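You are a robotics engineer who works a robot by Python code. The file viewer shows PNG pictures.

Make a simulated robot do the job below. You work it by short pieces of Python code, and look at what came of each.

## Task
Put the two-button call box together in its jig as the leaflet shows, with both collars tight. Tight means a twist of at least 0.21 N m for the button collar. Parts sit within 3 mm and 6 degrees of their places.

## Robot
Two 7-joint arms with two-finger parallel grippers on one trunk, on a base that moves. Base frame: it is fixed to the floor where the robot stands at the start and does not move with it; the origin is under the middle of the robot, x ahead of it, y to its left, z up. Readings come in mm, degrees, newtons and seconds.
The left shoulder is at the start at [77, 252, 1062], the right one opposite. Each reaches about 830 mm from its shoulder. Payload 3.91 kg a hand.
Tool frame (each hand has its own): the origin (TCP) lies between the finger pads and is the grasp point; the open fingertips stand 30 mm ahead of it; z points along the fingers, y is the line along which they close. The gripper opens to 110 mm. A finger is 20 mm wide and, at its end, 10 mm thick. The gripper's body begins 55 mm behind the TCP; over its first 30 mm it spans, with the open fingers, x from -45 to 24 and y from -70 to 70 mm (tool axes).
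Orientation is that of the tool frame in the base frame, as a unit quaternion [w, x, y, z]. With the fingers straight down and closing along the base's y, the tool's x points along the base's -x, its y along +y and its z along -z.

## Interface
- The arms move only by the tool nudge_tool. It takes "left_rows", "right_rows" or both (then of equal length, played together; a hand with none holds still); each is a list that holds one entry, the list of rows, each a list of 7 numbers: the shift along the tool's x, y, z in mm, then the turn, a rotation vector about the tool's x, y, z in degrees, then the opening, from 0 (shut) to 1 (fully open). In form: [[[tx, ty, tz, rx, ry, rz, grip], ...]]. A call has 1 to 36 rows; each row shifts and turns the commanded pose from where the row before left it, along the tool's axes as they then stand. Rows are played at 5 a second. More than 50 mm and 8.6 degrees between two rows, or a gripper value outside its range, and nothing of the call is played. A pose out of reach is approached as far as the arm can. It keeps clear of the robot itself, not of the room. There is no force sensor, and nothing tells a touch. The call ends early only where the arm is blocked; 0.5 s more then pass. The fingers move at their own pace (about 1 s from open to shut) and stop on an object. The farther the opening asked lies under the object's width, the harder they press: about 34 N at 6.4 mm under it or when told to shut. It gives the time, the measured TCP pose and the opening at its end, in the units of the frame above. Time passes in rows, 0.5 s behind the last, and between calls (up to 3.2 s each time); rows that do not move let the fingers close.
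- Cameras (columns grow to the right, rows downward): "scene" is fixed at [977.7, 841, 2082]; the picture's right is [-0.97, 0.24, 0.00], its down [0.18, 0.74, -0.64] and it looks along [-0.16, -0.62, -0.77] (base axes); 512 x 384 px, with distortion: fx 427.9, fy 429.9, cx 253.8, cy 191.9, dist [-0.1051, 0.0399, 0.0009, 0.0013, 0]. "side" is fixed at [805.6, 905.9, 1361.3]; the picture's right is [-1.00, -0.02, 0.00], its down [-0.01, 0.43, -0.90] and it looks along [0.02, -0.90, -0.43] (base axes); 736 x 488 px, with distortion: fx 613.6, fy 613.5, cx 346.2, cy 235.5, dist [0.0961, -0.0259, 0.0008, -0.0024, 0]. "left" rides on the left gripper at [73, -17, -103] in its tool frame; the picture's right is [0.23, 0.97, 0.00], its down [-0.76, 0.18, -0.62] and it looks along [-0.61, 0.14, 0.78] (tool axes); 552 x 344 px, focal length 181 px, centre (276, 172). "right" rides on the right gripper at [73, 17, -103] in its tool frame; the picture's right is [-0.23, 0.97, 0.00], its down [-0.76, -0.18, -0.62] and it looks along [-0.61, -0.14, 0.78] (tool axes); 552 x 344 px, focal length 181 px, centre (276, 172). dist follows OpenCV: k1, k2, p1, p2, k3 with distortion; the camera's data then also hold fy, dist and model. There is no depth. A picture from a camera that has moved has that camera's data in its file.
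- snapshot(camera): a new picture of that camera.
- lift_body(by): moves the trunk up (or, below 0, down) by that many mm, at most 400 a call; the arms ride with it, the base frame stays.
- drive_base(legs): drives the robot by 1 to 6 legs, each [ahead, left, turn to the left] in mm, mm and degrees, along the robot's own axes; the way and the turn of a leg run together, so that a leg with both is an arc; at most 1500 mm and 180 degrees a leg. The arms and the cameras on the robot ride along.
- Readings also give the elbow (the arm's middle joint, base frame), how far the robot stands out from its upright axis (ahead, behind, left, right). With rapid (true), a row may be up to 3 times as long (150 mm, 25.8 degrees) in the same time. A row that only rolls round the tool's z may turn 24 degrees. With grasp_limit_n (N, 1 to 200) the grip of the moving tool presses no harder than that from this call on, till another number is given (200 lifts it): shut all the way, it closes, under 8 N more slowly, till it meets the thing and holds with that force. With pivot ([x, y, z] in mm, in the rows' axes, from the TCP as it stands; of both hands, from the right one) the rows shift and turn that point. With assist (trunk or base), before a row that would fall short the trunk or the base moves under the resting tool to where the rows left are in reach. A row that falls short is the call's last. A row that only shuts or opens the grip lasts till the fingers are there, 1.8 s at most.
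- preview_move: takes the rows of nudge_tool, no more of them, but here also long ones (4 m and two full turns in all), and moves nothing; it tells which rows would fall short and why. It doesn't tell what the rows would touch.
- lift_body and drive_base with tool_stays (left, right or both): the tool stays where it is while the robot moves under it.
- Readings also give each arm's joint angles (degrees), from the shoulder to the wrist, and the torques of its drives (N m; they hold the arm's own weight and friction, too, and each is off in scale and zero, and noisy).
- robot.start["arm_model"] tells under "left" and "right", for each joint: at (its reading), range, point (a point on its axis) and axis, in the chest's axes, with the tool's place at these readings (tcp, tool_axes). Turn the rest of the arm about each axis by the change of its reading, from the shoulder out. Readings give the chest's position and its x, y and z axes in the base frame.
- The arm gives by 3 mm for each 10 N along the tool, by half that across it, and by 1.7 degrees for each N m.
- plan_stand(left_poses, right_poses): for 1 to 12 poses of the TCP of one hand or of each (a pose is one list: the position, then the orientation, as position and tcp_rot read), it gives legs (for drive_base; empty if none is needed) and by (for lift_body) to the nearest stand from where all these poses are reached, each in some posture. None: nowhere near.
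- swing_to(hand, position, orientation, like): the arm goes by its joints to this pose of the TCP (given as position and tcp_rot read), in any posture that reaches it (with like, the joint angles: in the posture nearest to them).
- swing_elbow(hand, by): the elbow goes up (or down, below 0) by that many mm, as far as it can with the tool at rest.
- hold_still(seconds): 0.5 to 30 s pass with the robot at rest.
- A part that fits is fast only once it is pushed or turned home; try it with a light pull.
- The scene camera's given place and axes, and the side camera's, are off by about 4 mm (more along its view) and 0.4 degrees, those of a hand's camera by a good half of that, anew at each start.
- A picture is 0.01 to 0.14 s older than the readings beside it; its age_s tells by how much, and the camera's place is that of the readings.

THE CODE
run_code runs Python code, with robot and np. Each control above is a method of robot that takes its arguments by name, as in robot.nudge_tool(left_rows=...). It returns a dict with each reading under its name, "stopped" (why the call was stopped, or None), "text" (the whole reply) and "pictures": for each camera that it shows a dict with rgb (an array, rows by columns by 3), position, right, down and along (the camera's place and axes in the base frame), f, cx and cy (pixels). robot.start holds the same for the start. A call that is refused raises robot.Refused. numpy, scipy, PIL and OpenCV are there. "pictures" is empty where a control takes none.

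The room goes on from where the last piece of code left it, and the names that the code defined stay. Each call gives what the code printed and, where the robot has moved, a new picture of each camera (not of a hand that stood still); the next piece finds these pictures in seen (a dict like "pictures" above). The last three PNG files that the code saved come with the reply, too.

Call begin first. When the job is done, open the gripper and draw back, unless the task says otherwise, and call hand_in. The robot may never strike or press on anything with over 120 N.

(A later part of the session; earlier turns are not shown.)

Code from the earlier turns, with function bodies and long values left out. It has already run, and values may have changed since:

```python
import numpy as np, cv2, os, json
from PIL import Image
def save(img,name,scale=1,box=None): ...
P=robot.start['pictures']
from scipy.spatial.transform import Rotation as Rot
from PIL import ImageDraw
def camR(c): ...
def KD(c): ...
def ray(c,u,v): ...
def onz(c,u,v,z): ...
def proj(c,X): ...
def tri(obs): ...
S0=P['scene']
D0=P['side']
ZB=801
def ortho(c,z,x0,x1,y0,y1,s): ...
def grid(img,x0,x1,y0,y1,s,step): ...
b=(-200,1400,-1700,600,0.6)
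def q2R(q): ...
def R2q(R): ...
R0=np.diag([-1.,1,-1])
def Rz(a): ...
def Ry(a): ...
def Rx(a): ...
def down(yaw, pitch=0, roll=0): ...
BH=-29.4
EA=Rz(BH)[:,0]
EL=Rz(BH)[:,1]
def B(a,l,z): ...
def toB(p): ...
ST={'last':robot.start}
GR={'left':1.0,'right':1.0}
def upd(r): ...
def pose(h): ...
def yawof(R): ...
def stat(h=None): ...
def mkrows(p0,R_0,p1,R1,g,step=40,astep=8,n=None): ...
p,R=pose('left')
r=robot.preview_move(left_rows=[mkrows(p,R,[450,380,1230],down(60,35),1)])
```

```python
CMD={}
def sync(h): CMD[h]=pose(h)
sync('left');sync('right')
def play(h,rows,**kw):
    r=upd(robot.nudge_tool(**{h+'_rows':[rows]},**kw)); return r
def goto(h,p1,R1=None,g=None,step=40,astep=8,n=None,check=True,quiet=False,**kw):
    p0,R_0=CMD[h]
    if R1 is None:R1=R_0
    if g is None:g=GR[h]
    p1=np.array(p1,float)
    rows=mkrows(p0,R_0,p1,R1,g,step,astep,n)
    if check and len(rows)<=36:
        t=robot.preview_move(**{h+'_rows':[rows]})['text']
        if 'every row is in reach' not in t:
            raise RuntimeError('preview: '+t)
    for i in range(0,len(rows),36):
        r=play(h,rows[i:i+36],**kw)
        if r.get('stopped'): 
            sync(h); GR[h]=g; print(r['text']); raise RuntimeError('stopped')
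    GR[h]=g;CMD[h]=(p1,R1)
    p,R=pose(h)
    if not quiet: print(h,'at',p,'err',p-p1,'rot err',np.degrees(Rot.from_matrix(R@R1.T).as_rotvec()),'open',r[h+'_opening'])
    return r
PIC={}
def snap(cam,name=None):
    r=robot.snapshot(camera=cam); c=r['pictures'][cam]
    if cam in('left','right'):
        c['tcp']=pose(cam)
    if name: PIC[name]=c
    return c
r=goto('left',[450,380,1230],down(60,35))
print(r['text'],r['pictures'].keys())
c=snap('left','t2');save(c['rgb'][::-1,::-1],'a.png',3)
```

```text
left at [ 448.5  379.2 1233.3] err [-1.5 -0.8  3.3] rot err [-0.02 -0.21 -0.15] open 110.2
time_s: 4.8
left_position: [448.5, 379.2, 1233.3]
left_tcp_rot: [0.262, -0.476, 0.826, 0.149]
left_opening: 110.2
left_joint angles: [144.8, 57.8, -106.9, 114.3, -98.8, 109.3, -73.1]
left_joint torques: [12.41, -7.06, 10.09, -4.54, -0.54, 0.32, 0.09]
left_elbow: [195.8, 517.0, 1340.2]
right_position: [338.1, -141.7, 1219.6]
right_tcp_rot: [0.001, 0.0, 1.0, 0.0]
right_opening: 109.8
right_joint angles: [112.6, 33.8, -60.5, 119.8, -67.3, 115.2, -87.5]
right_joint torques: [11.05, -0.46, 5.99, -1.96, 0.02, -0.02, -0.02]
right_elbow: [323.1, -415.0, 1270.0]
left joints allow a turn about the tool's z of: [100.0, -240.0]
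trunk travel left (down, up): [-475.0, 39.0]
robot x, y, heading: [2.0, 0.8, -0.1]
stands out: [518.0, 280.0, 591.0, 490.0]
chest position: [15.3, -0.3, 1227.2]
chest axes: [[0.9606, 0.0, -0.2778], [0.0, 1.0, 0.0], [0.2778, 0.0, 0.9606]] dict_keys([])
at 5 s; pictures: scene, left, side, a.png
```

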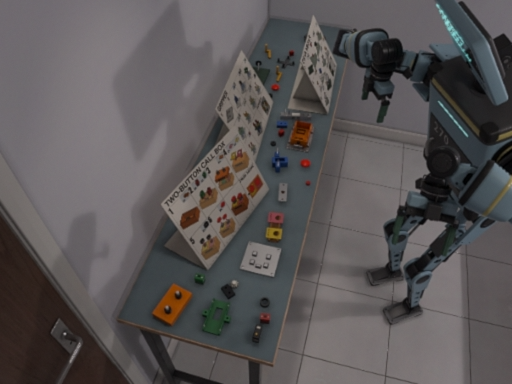

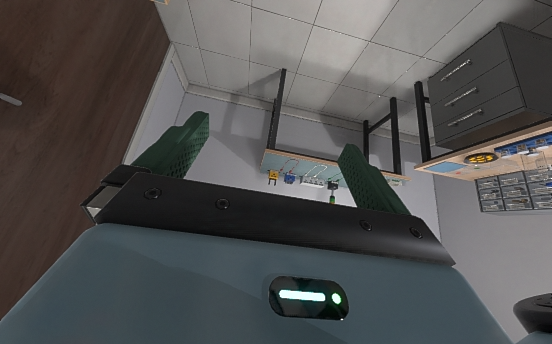

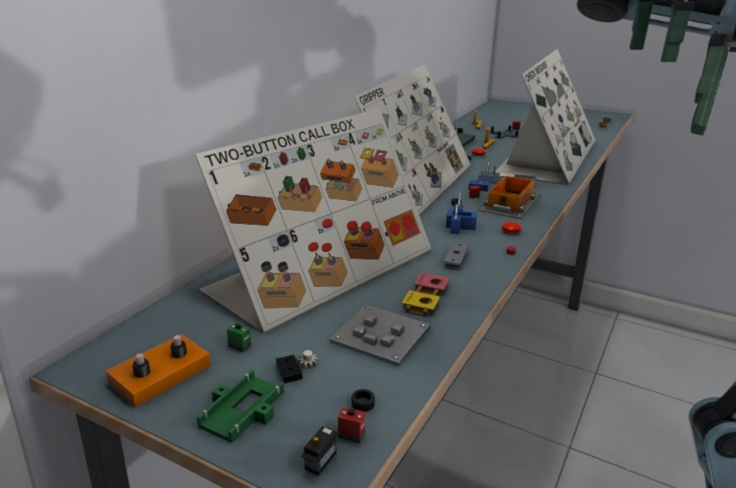

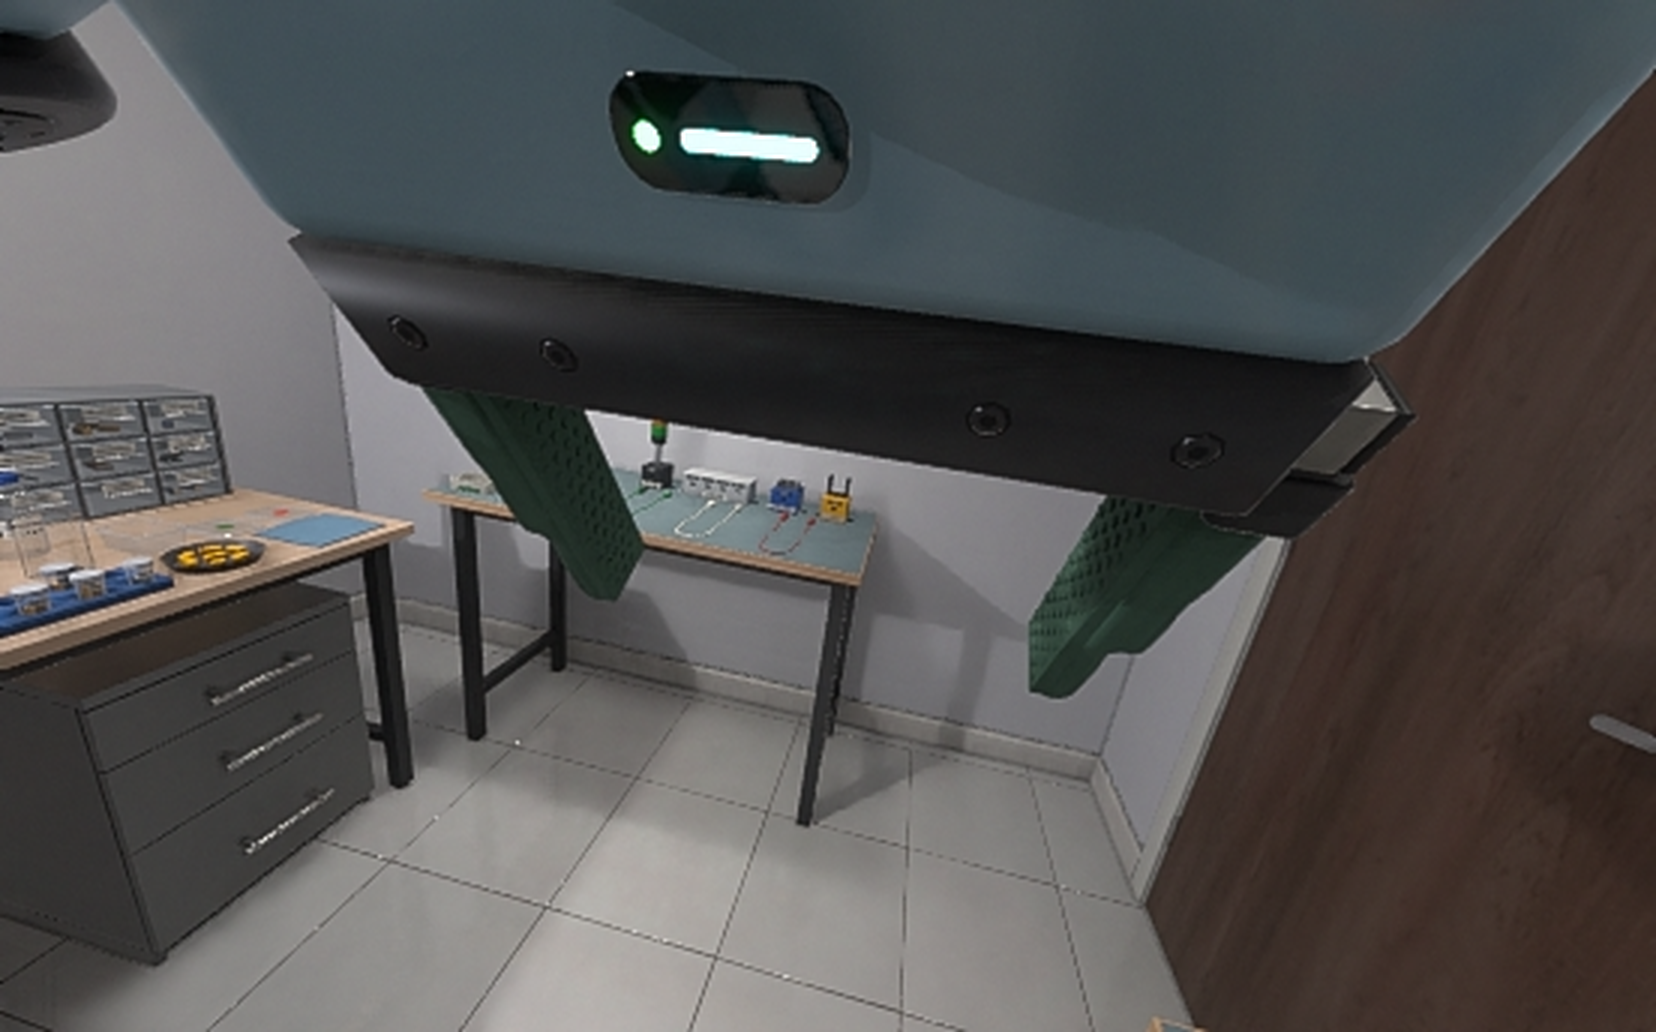

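```python
c=PIC['t2']
for n,p,z in [('corner',(414,167),800),('edge',(551,121),800),('leg',(418,82),0),('drawer',(498,23),0),('t2 leg',(283,69),0)]: print(n,toB(onz(c,*p,z)))
r=goto('left',[420,250,1230],down(0,0))
r=upd(robot.drive_base(legs=[[0,0,-29.3]]));print(r['text']);sync('left');sync('right');stat()
```

```text
corner [-758.2  1347.11  800.  ]
edge [-749.37  812.25  800.  ]
leg [-960.77 1432.55    0.  ]
drawer [-993.6   966.23    0.  ]
t2 leg [ 123.42 1637.96    0.  ]
left at [ 419.   248.4 1233.7] err [-1.  -1.6  3.7] rot err [-0.11  0.11  0.11] open 110.2
time_s: 8.7
left_position: [487.1, 13.9, 1233.8]
left_tcp_rot: [-0.001, 0.25, 0.968, 0.001]
left_opening: 110.2
left_joint angles: [136.5, 49.7, -93.8, 105.6, -65.3, 103.2, -121.6]
left_joint torques: [14.12, -3.32, 9.86, -4.04, -0.03, 0.03, 0.06]
left_elbow: [448.8, 308.3, 1341.1]
right_position: [225.4, -288.2, 1219.7]
right_tcp_rot: [0.002, 0.251, 0.968, -0.001]
right_opening: 109.8
right_joint angles: [112.4, 33.9, -60.6, 119.9, -67.5, 115.1, -87.6]
right_joint torques: [11.35, -0.98, 5.59, -1.99, 0.03, -0.03, -0.02]
right_elbow: [78.9, -519.1, 1267.9]
trunk travel left (down, up): [-476.0, 38.0]
robot x, y, heading: [-0.7, 2.8, -29.0]
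stands out: [470.0, 280.0, 555.0, 491.0]
chest position: [11.6, -6.1, 1227.3]
chest axes: [[0.8398, -0.4679, -0.2754], [0.4868, 0.8735, 0.0004], [0.2404, -0.1344, 0.9613]]
left p [ 487.1   13.9 1233.8] B [ 417.54  251.23 1233.8 ] yaw -29.0 z [-0.  0. -1.] open 110.2 q [136.5, 49.7, -93.8, 105.6, -65.3, 103.2, -121.6] elbow [448.8, 308.3, 1341.1]
right p [ 225.4 -288.2 1219.7] B [ 337.85 -140.43 1219.7 ] yaw -29.1 z [ 0. -0. -1.] open 109.8 q [112.4, 33.9, -60.6, 119.9, -67.5, 115.1, -87.6] elbow [78.9, -519.1, 1267.9]
t 8.7 base [-0.7, 2.8, -29.0] trunk [-476.0, 38.0] out [470.0, 280.0, 555.0, 491.0]
at 9 s; pictures: scene, right, left, side
```

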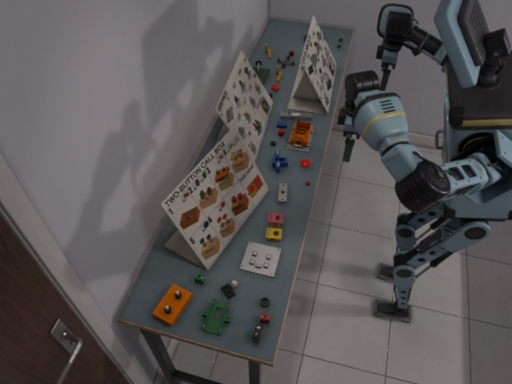

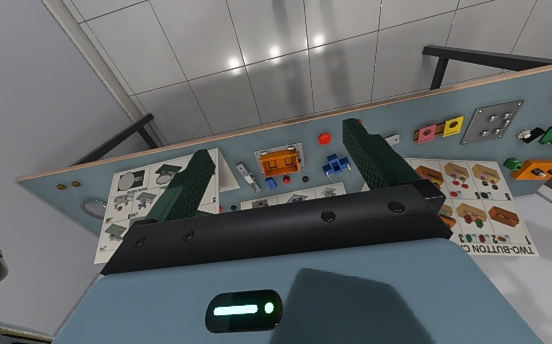

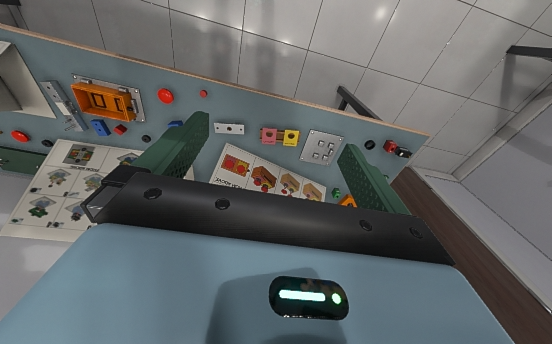

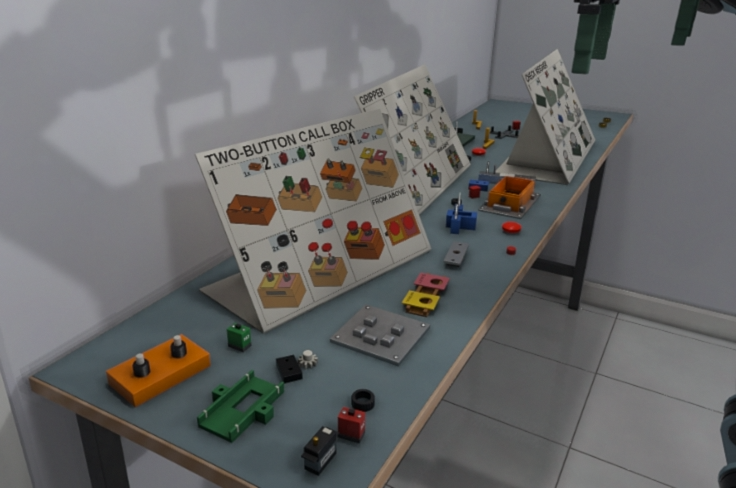

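```python
def up(c): return np.ascontiguousarray(np.asarray(c['rgb'])[::-1,::-1])
def warp(c,O,U,V,w,h,s):
    # picture of the plane through O (centre), U to the right, V down; w,h in mm, s px/mm
    us=(np.arange(int(w*s))+.5)/s-w/2; vs=(np.arange(int(h*s))+.5)/s-h/2
    UU,VV=np.meshgrid(us,vs)
    pts=np.array(O,float)+UU.reshape(-1,1)*np.array(U)+VV.reshape(-1,1)*np.array(V)
    Yc=(pts-np.array(c['position']))@camR(c).T
    K,D=KD(c)
    zz=np.maximum(Yc[:,2],1e-3)
    x=Yc[:,0]/zz;y=Yc[:,1]/zz;r2=x*x+y*y
    rad=1+D[0]*r2+D[1]*r2*r2
    xd=x*rad+2*D[2]*x*y+D[3]*(r2+2*x*x); yd=y*rad+D[2]*(r2+2*y*y)+2*D[3]*x*y
    u=(K[0,0]*xd+K[0,2]).reshape(UU.shape).astype(np.float32); v=(K[1,1]*yd+K[1,2]).reshape(UU.shape).astype(np.float32)
    return cv2.remap(np.ascontiguousarray(c['rgb']).astype(np.uint8),u,v,cv2.INTER_CUBIC)
def gam(img,g=0.7): return (255*(np.asarray(img)/255.)**g).astype(np.uint8)
def top(c,a,l,z,w=200,h=150,s=5,step=20,g=0.8):
    img=gam(warp(c,B(a,l,z),-EL,-EA,w,h,s),g)
    if not step: return img
    im=Image.fromarray(img);d=ImageDraw.Draw(im,'RGBA')
    for x in np.arange(np.ceil((a-h/2)/step)*step,a+h/2,step):
        v=(a+h/2-x)*s; d.line([(0,v),(im.width,v)],fill=(255,255,0,50));d.text((2,v),str(int(x)),fill=(255,255,0,255))
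    for y in np.arange(np.ceil((l-w/2)/step)*step,l+w/2,step):
        u=(l+w/2-y)*s; d.line([(u,0),(u,im.height)],fill=(255,255,0,50));d.text((u+2,2),str(int(y)),fill=(255,255,0,255))
    return np.array(im)
goto('right',B(570,-160,1000),down(BH))
c=snap('right','box0');save(up(c),'a.png',3)
goto('left',B(560,380,1150),down(BH-16,45))
goto('left',B(700,350,1020),down(BH-16,45))
c=snap('left','card0');save(up(c),'b.png',3)
stat()
```

```text
right at [ 416.9 -420.3  999.3] err [-1.15 -1.09 -0.7 ] rot err [ 0.03  0.11 -0.15] open 109.8
left at [ 675.3   57.8 1148.6] err [ 0.88  1.64 -1.4 ] rot err [-0.01  0.27 -0.11] open 110.2
left at [ 781.5  -37.8 1019.1] err [-0.17  0.91 -0.9 ] rot err [-0.13  0.16 -0.27] open 110.2
left p [ 781.5  -37.8 1019.1] B [ 699.41  350.71 1019.1 ] yaw -45.7 z [ 0.49 -0.51 -0.71] open 110.2 q [102.8, 46.7, -97.4, 69.3, -95.8, 35.5, -169.6] elbow [476.4, 275.3, 1208.7]
right p [ 417.4 -419.1  999.8] B [ 569.38 -160.22  999.8 ] yaw -29.5 z [-0. -0. -1.] open 109.8 q [101.9, 26.5, -89.3, 75.2, -93.2, 88.2, -130.8] elbow [116.2, -491.2, 1201.2]
t 14.2 base [-0.7, 2.8, -29.0] trunk [-476.0, 38.0] out [747.0, 280.0, 541.0, 442.0]
at 14 s; pictures: scene, right, left, side, a.png, b.png
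```

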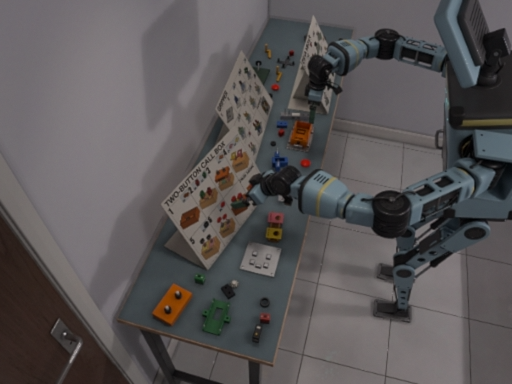

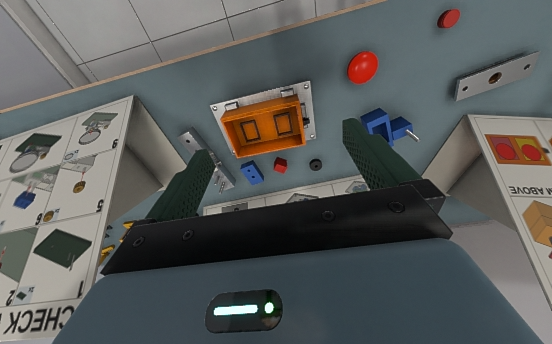

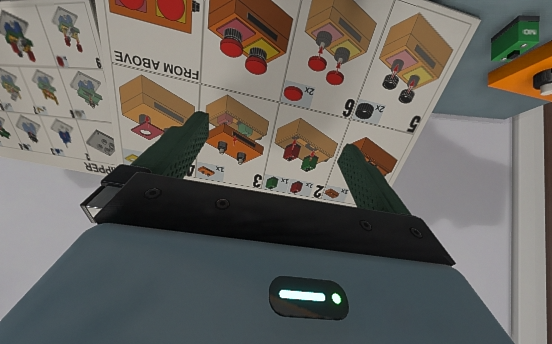

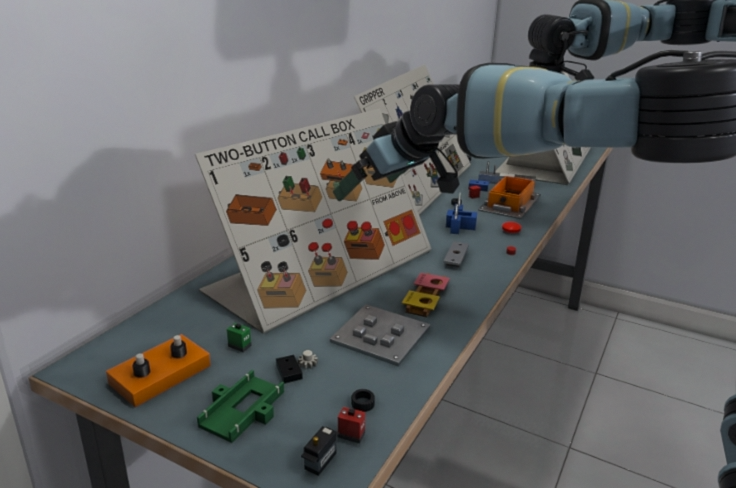

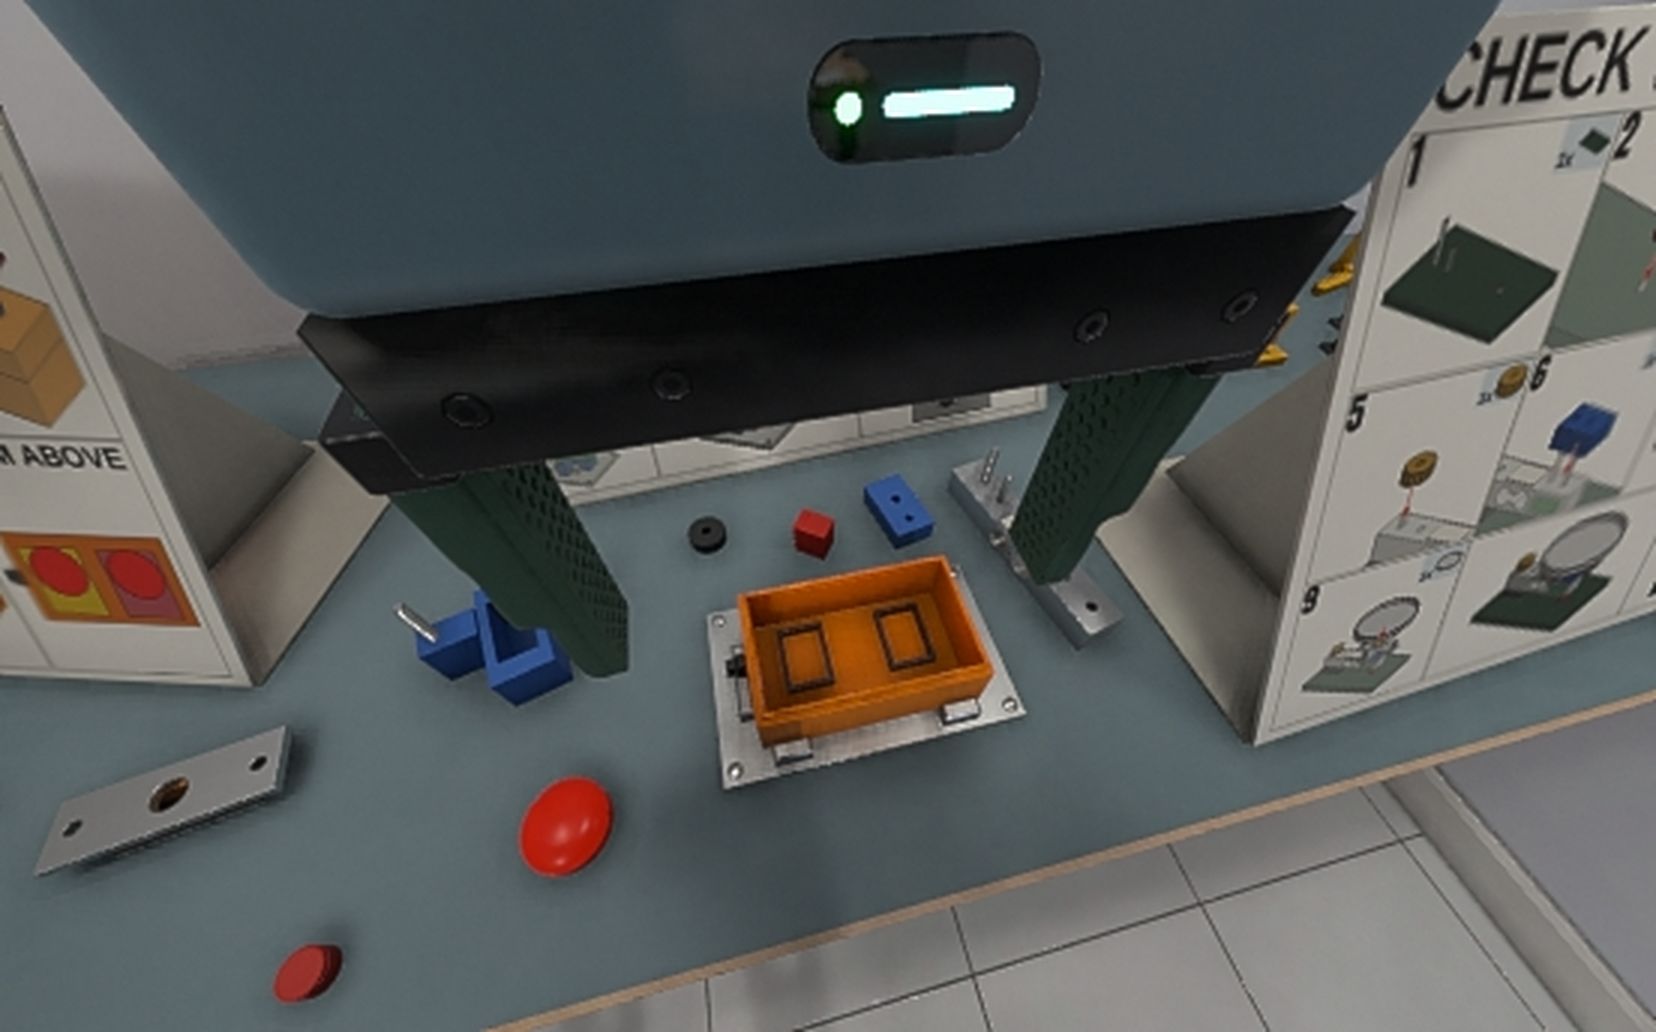

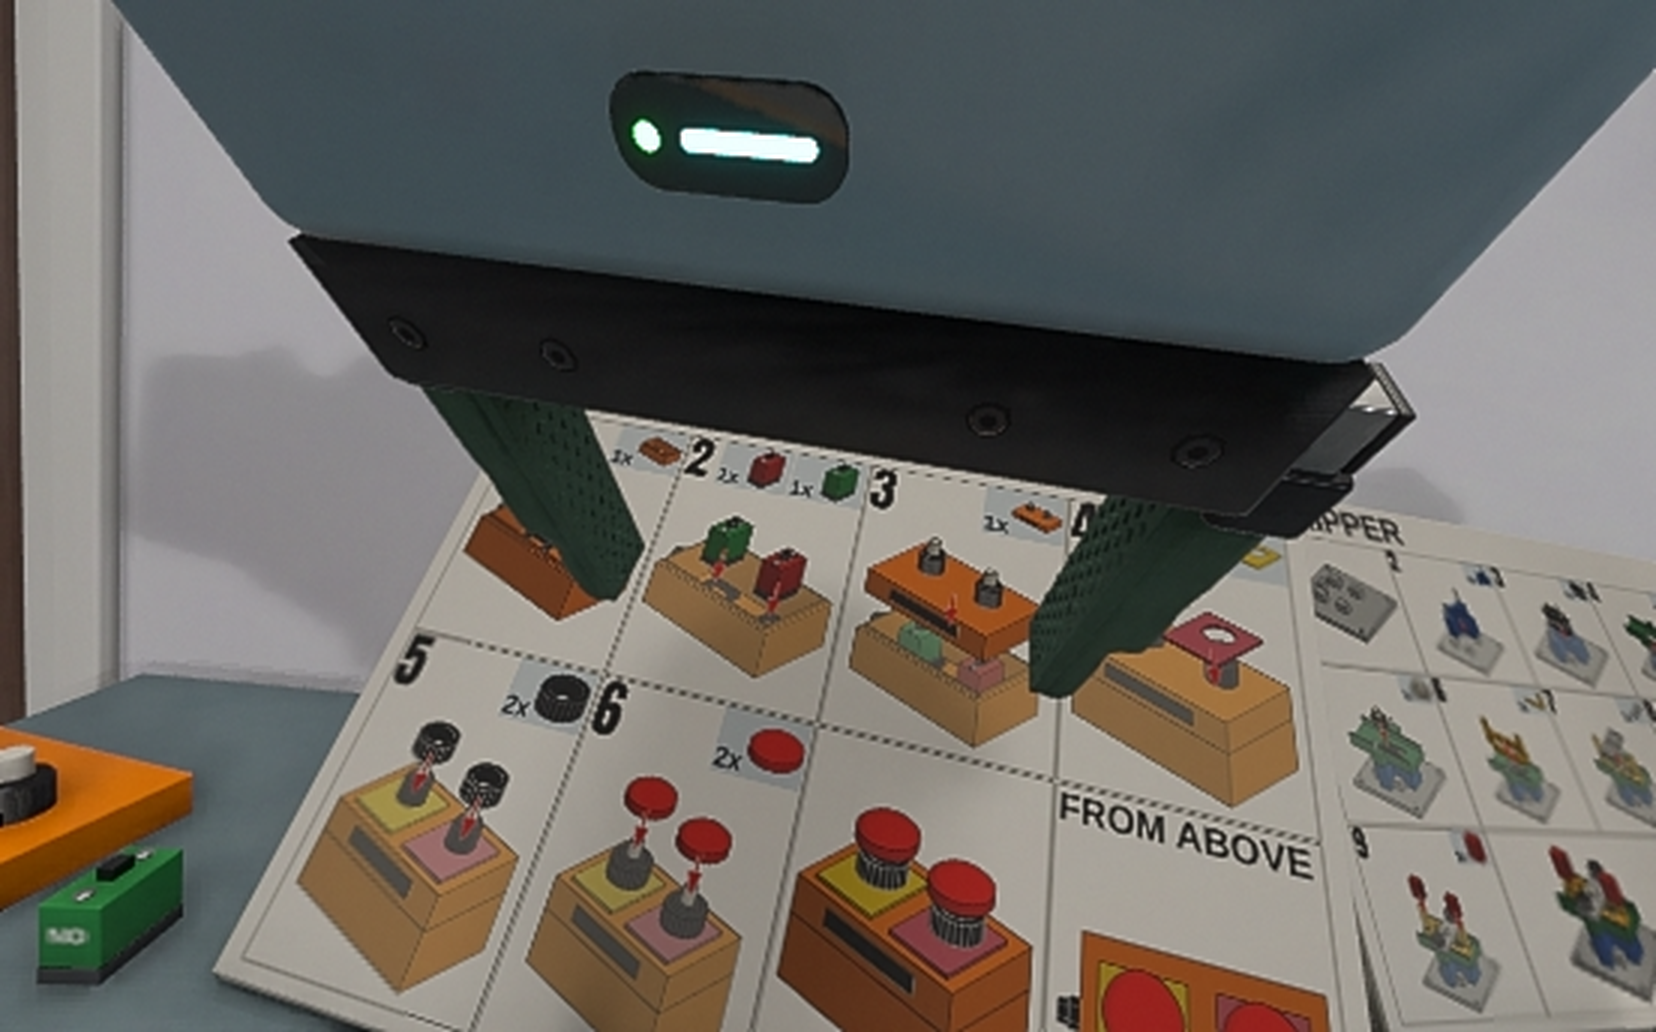

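```python
cBL=np.array([952.4,91.5,804.5]);cBR=np.array([657.6,-201.3,805]);cTL=np.array([1058.5,-11.6,1064])
cU=(cBR-cBL)/np.linalg.norm(cBR-cBL);cV=cBL-cTL;cV-=cU*(cV@cU);cH=np.linalg.norm(cV);cV/=cH
cO=(cBL+cBR)/2-cV*cH/2
print(np.linalg.norm(cBR-cBL),cH)
goto('left',B(680,265,1000),down(BH-16,35))
c=snap('left','card1')
save(gam(warp(c,cO+cU*100+cV*20,cU,cV,230,260,5),.8),'a.png')
goto('left',B(650,250,925),down(BH-16,35))
c=snap('left','card2')
save(gam(warp(c,cO+cU*100+cV*80,cU,cV,220,140,7),.8),'b.png')
goto('left',B(690,330,1020),down(BH-16,40))
goto('left',B(745,410,1020),down(BH-16,40))
c=snap('left','card3')
save(gam(warp(c,cO-cU*50+cV*0,cU,cV,320,290,4.5),.8),'c.png')
```

```text
415.4986522240475 298.7000539663267
left at [ 722.6 -103.1 1000.1] err [ 0.09 -0.16  0.1 ] rot err [-0.16  0.16  0.32] open 110.2
left at [ 688.5 -101.8  924.3] err [-0.51 -0.52 -0.7 ] rot err [-0.26  0.2   0.29] open 110.2
left at [ 764.   -51.1 1018.8] err [ 0.86  0.12 -1.2 ] rot err [-0.36  0.33 -0.1 ] open 110.2
Traceback (most recent call last):
  File "code9", line 13, in <module>
    goto('left',B(745,410,1020),down(BH-16,40))
    ~~~~^^^^^^^^^^^^^^^^^^^^^^^^^^^^^^^^^^^^^^^
  File "code6", line 16, in goto
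    raise RuntimeError('preview: '+t)
RuntimeError: preview: left hand would fall short: row 1, 2, 3 (row 1: joint 7 at its end (1 is at the shoulder); short by 10.0 mm and 0.0 degrees; another posture of the arm reaches the last pose; with assist the robot looks for a place from which the rows are in reach)
at 17 s; pictures: scene, left, side, a.png, b.png
```

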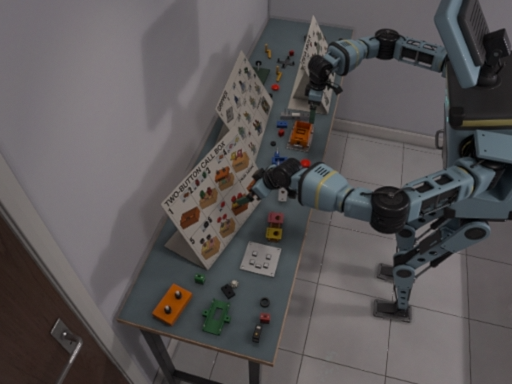

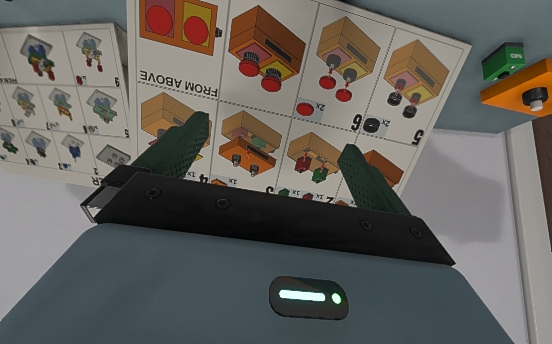

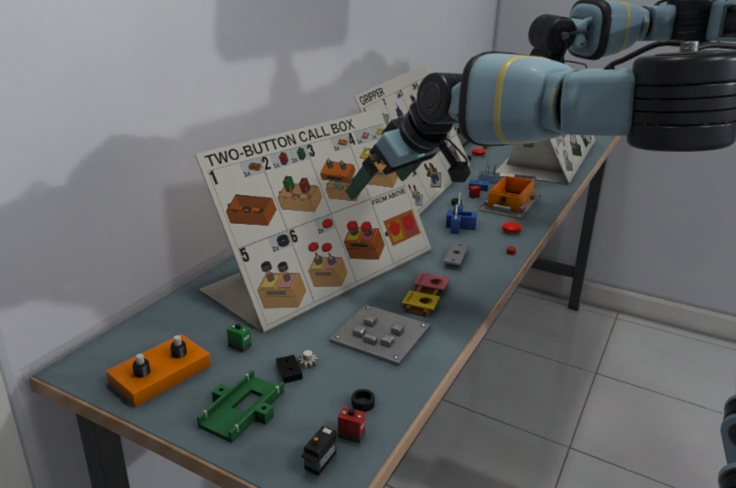

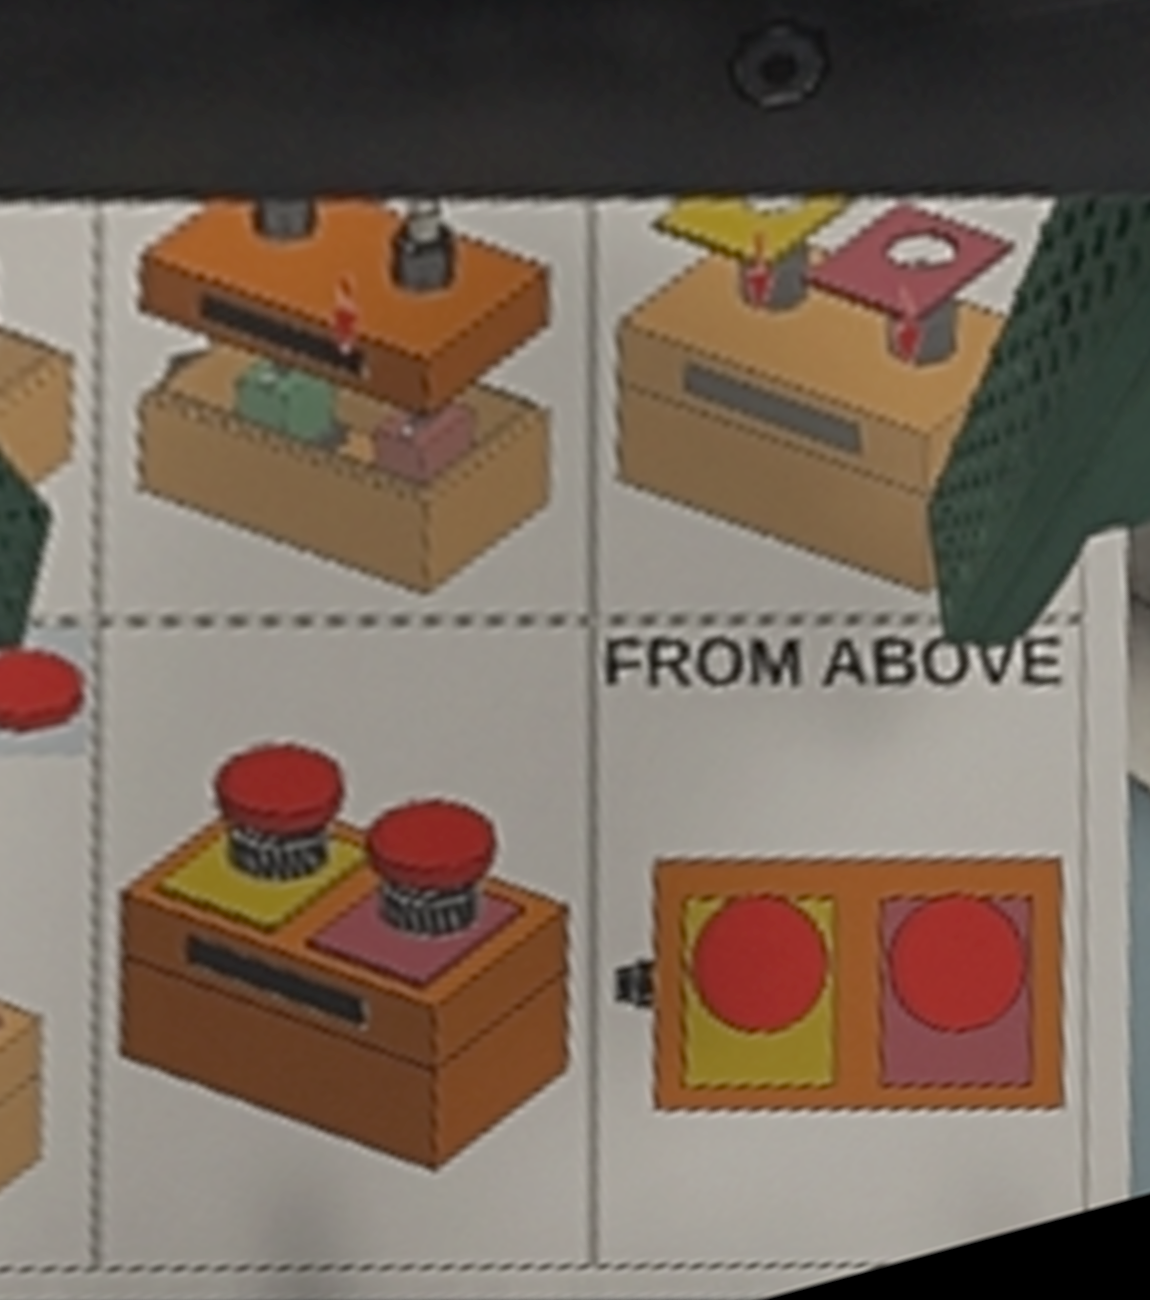

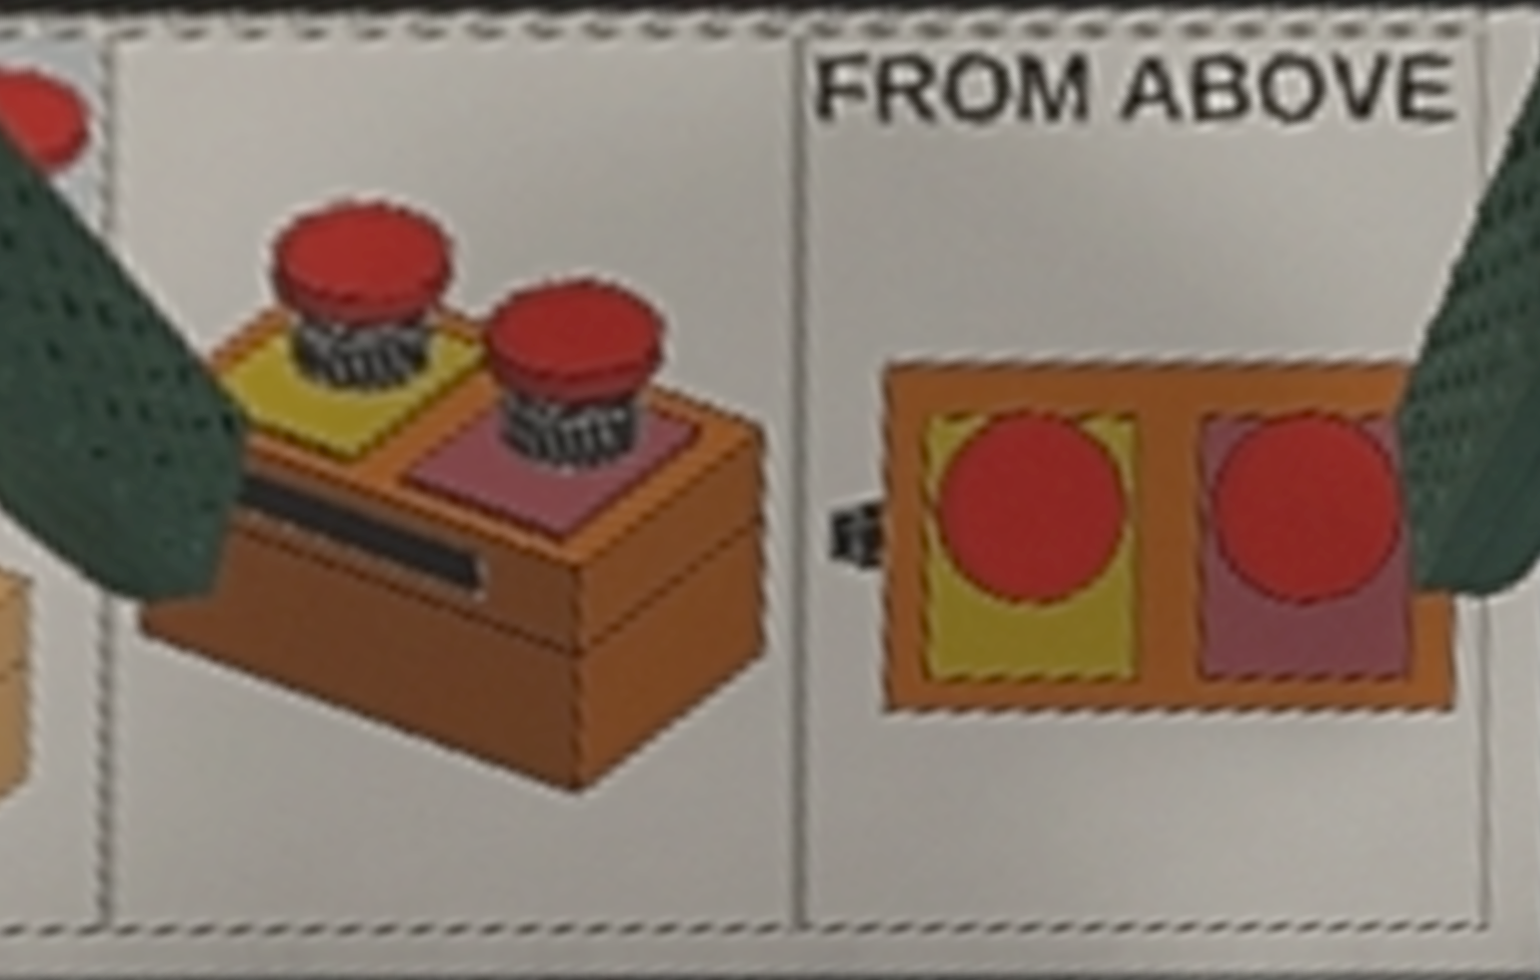

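```python
save(gam(warp(PIC['card0'],cO-cU*50+cV*0,cU,cV,320,290,4.5),.8),'a.png')
goto('left',B(660,300,1060),down(BH,45))
goto('left',B(730,400,1050),down(BH,48))
c=snap('left','card3')
save(gam(warp(c,cO-cU*50-cV*50,cU,cV,320,180,5),.8),'b.png')
goto('left',B(520,300,1100),down(BH,0))
stat()
save(top(PIC['box0'],620,-150,803,360,260,4),'c.png')
```

```text
left at [ 723.6  -61.2 1059.5] err [ 1.33  1.43 -0.5 ] rot err [-0.13 -0.04  0.03] open 110.2
left at [ 834.4   -9.3 1049.2] err [ 2.05  0.57 -0.8 ] rot err [-0.23  0.23 -0.15] open 110.2
left at [ 600.9    5.1 1099.1] err [ 0.6  -0.99 -0.9 ] rot err [-0.25 -0.05  0.33] open 110.2
left p [ 600.9    5.1 1099.1] B [ 521.01  299.43 1099.1 ] yaw -29.1 z [ 0. -0. -1.] open 110.2 q [122.5, 47.5, -103.4, 90.0, -78.7, 88.8, -138.9] elbow [469.5, 286.3, 1289.8]
right p [ 417.3 -419.   999. ] B [ 569.25 -160.18  999.  ] yaw -29.5 z [-0. -0. -1.] open 109.8 q [101.7, 26.4, -89.3, 74.9, -93.2, 88.1, -131.0] elbow [118.3, -491.6, 1201.5]
t 22.0 base [-0.7, 2.8, -29.0] trunk [-476.0, 38.0] out [621.0, 280.0, 552.0, 441.0]
at 22 s; pictures: scene, left, side, a.png, b.png, c.png
```

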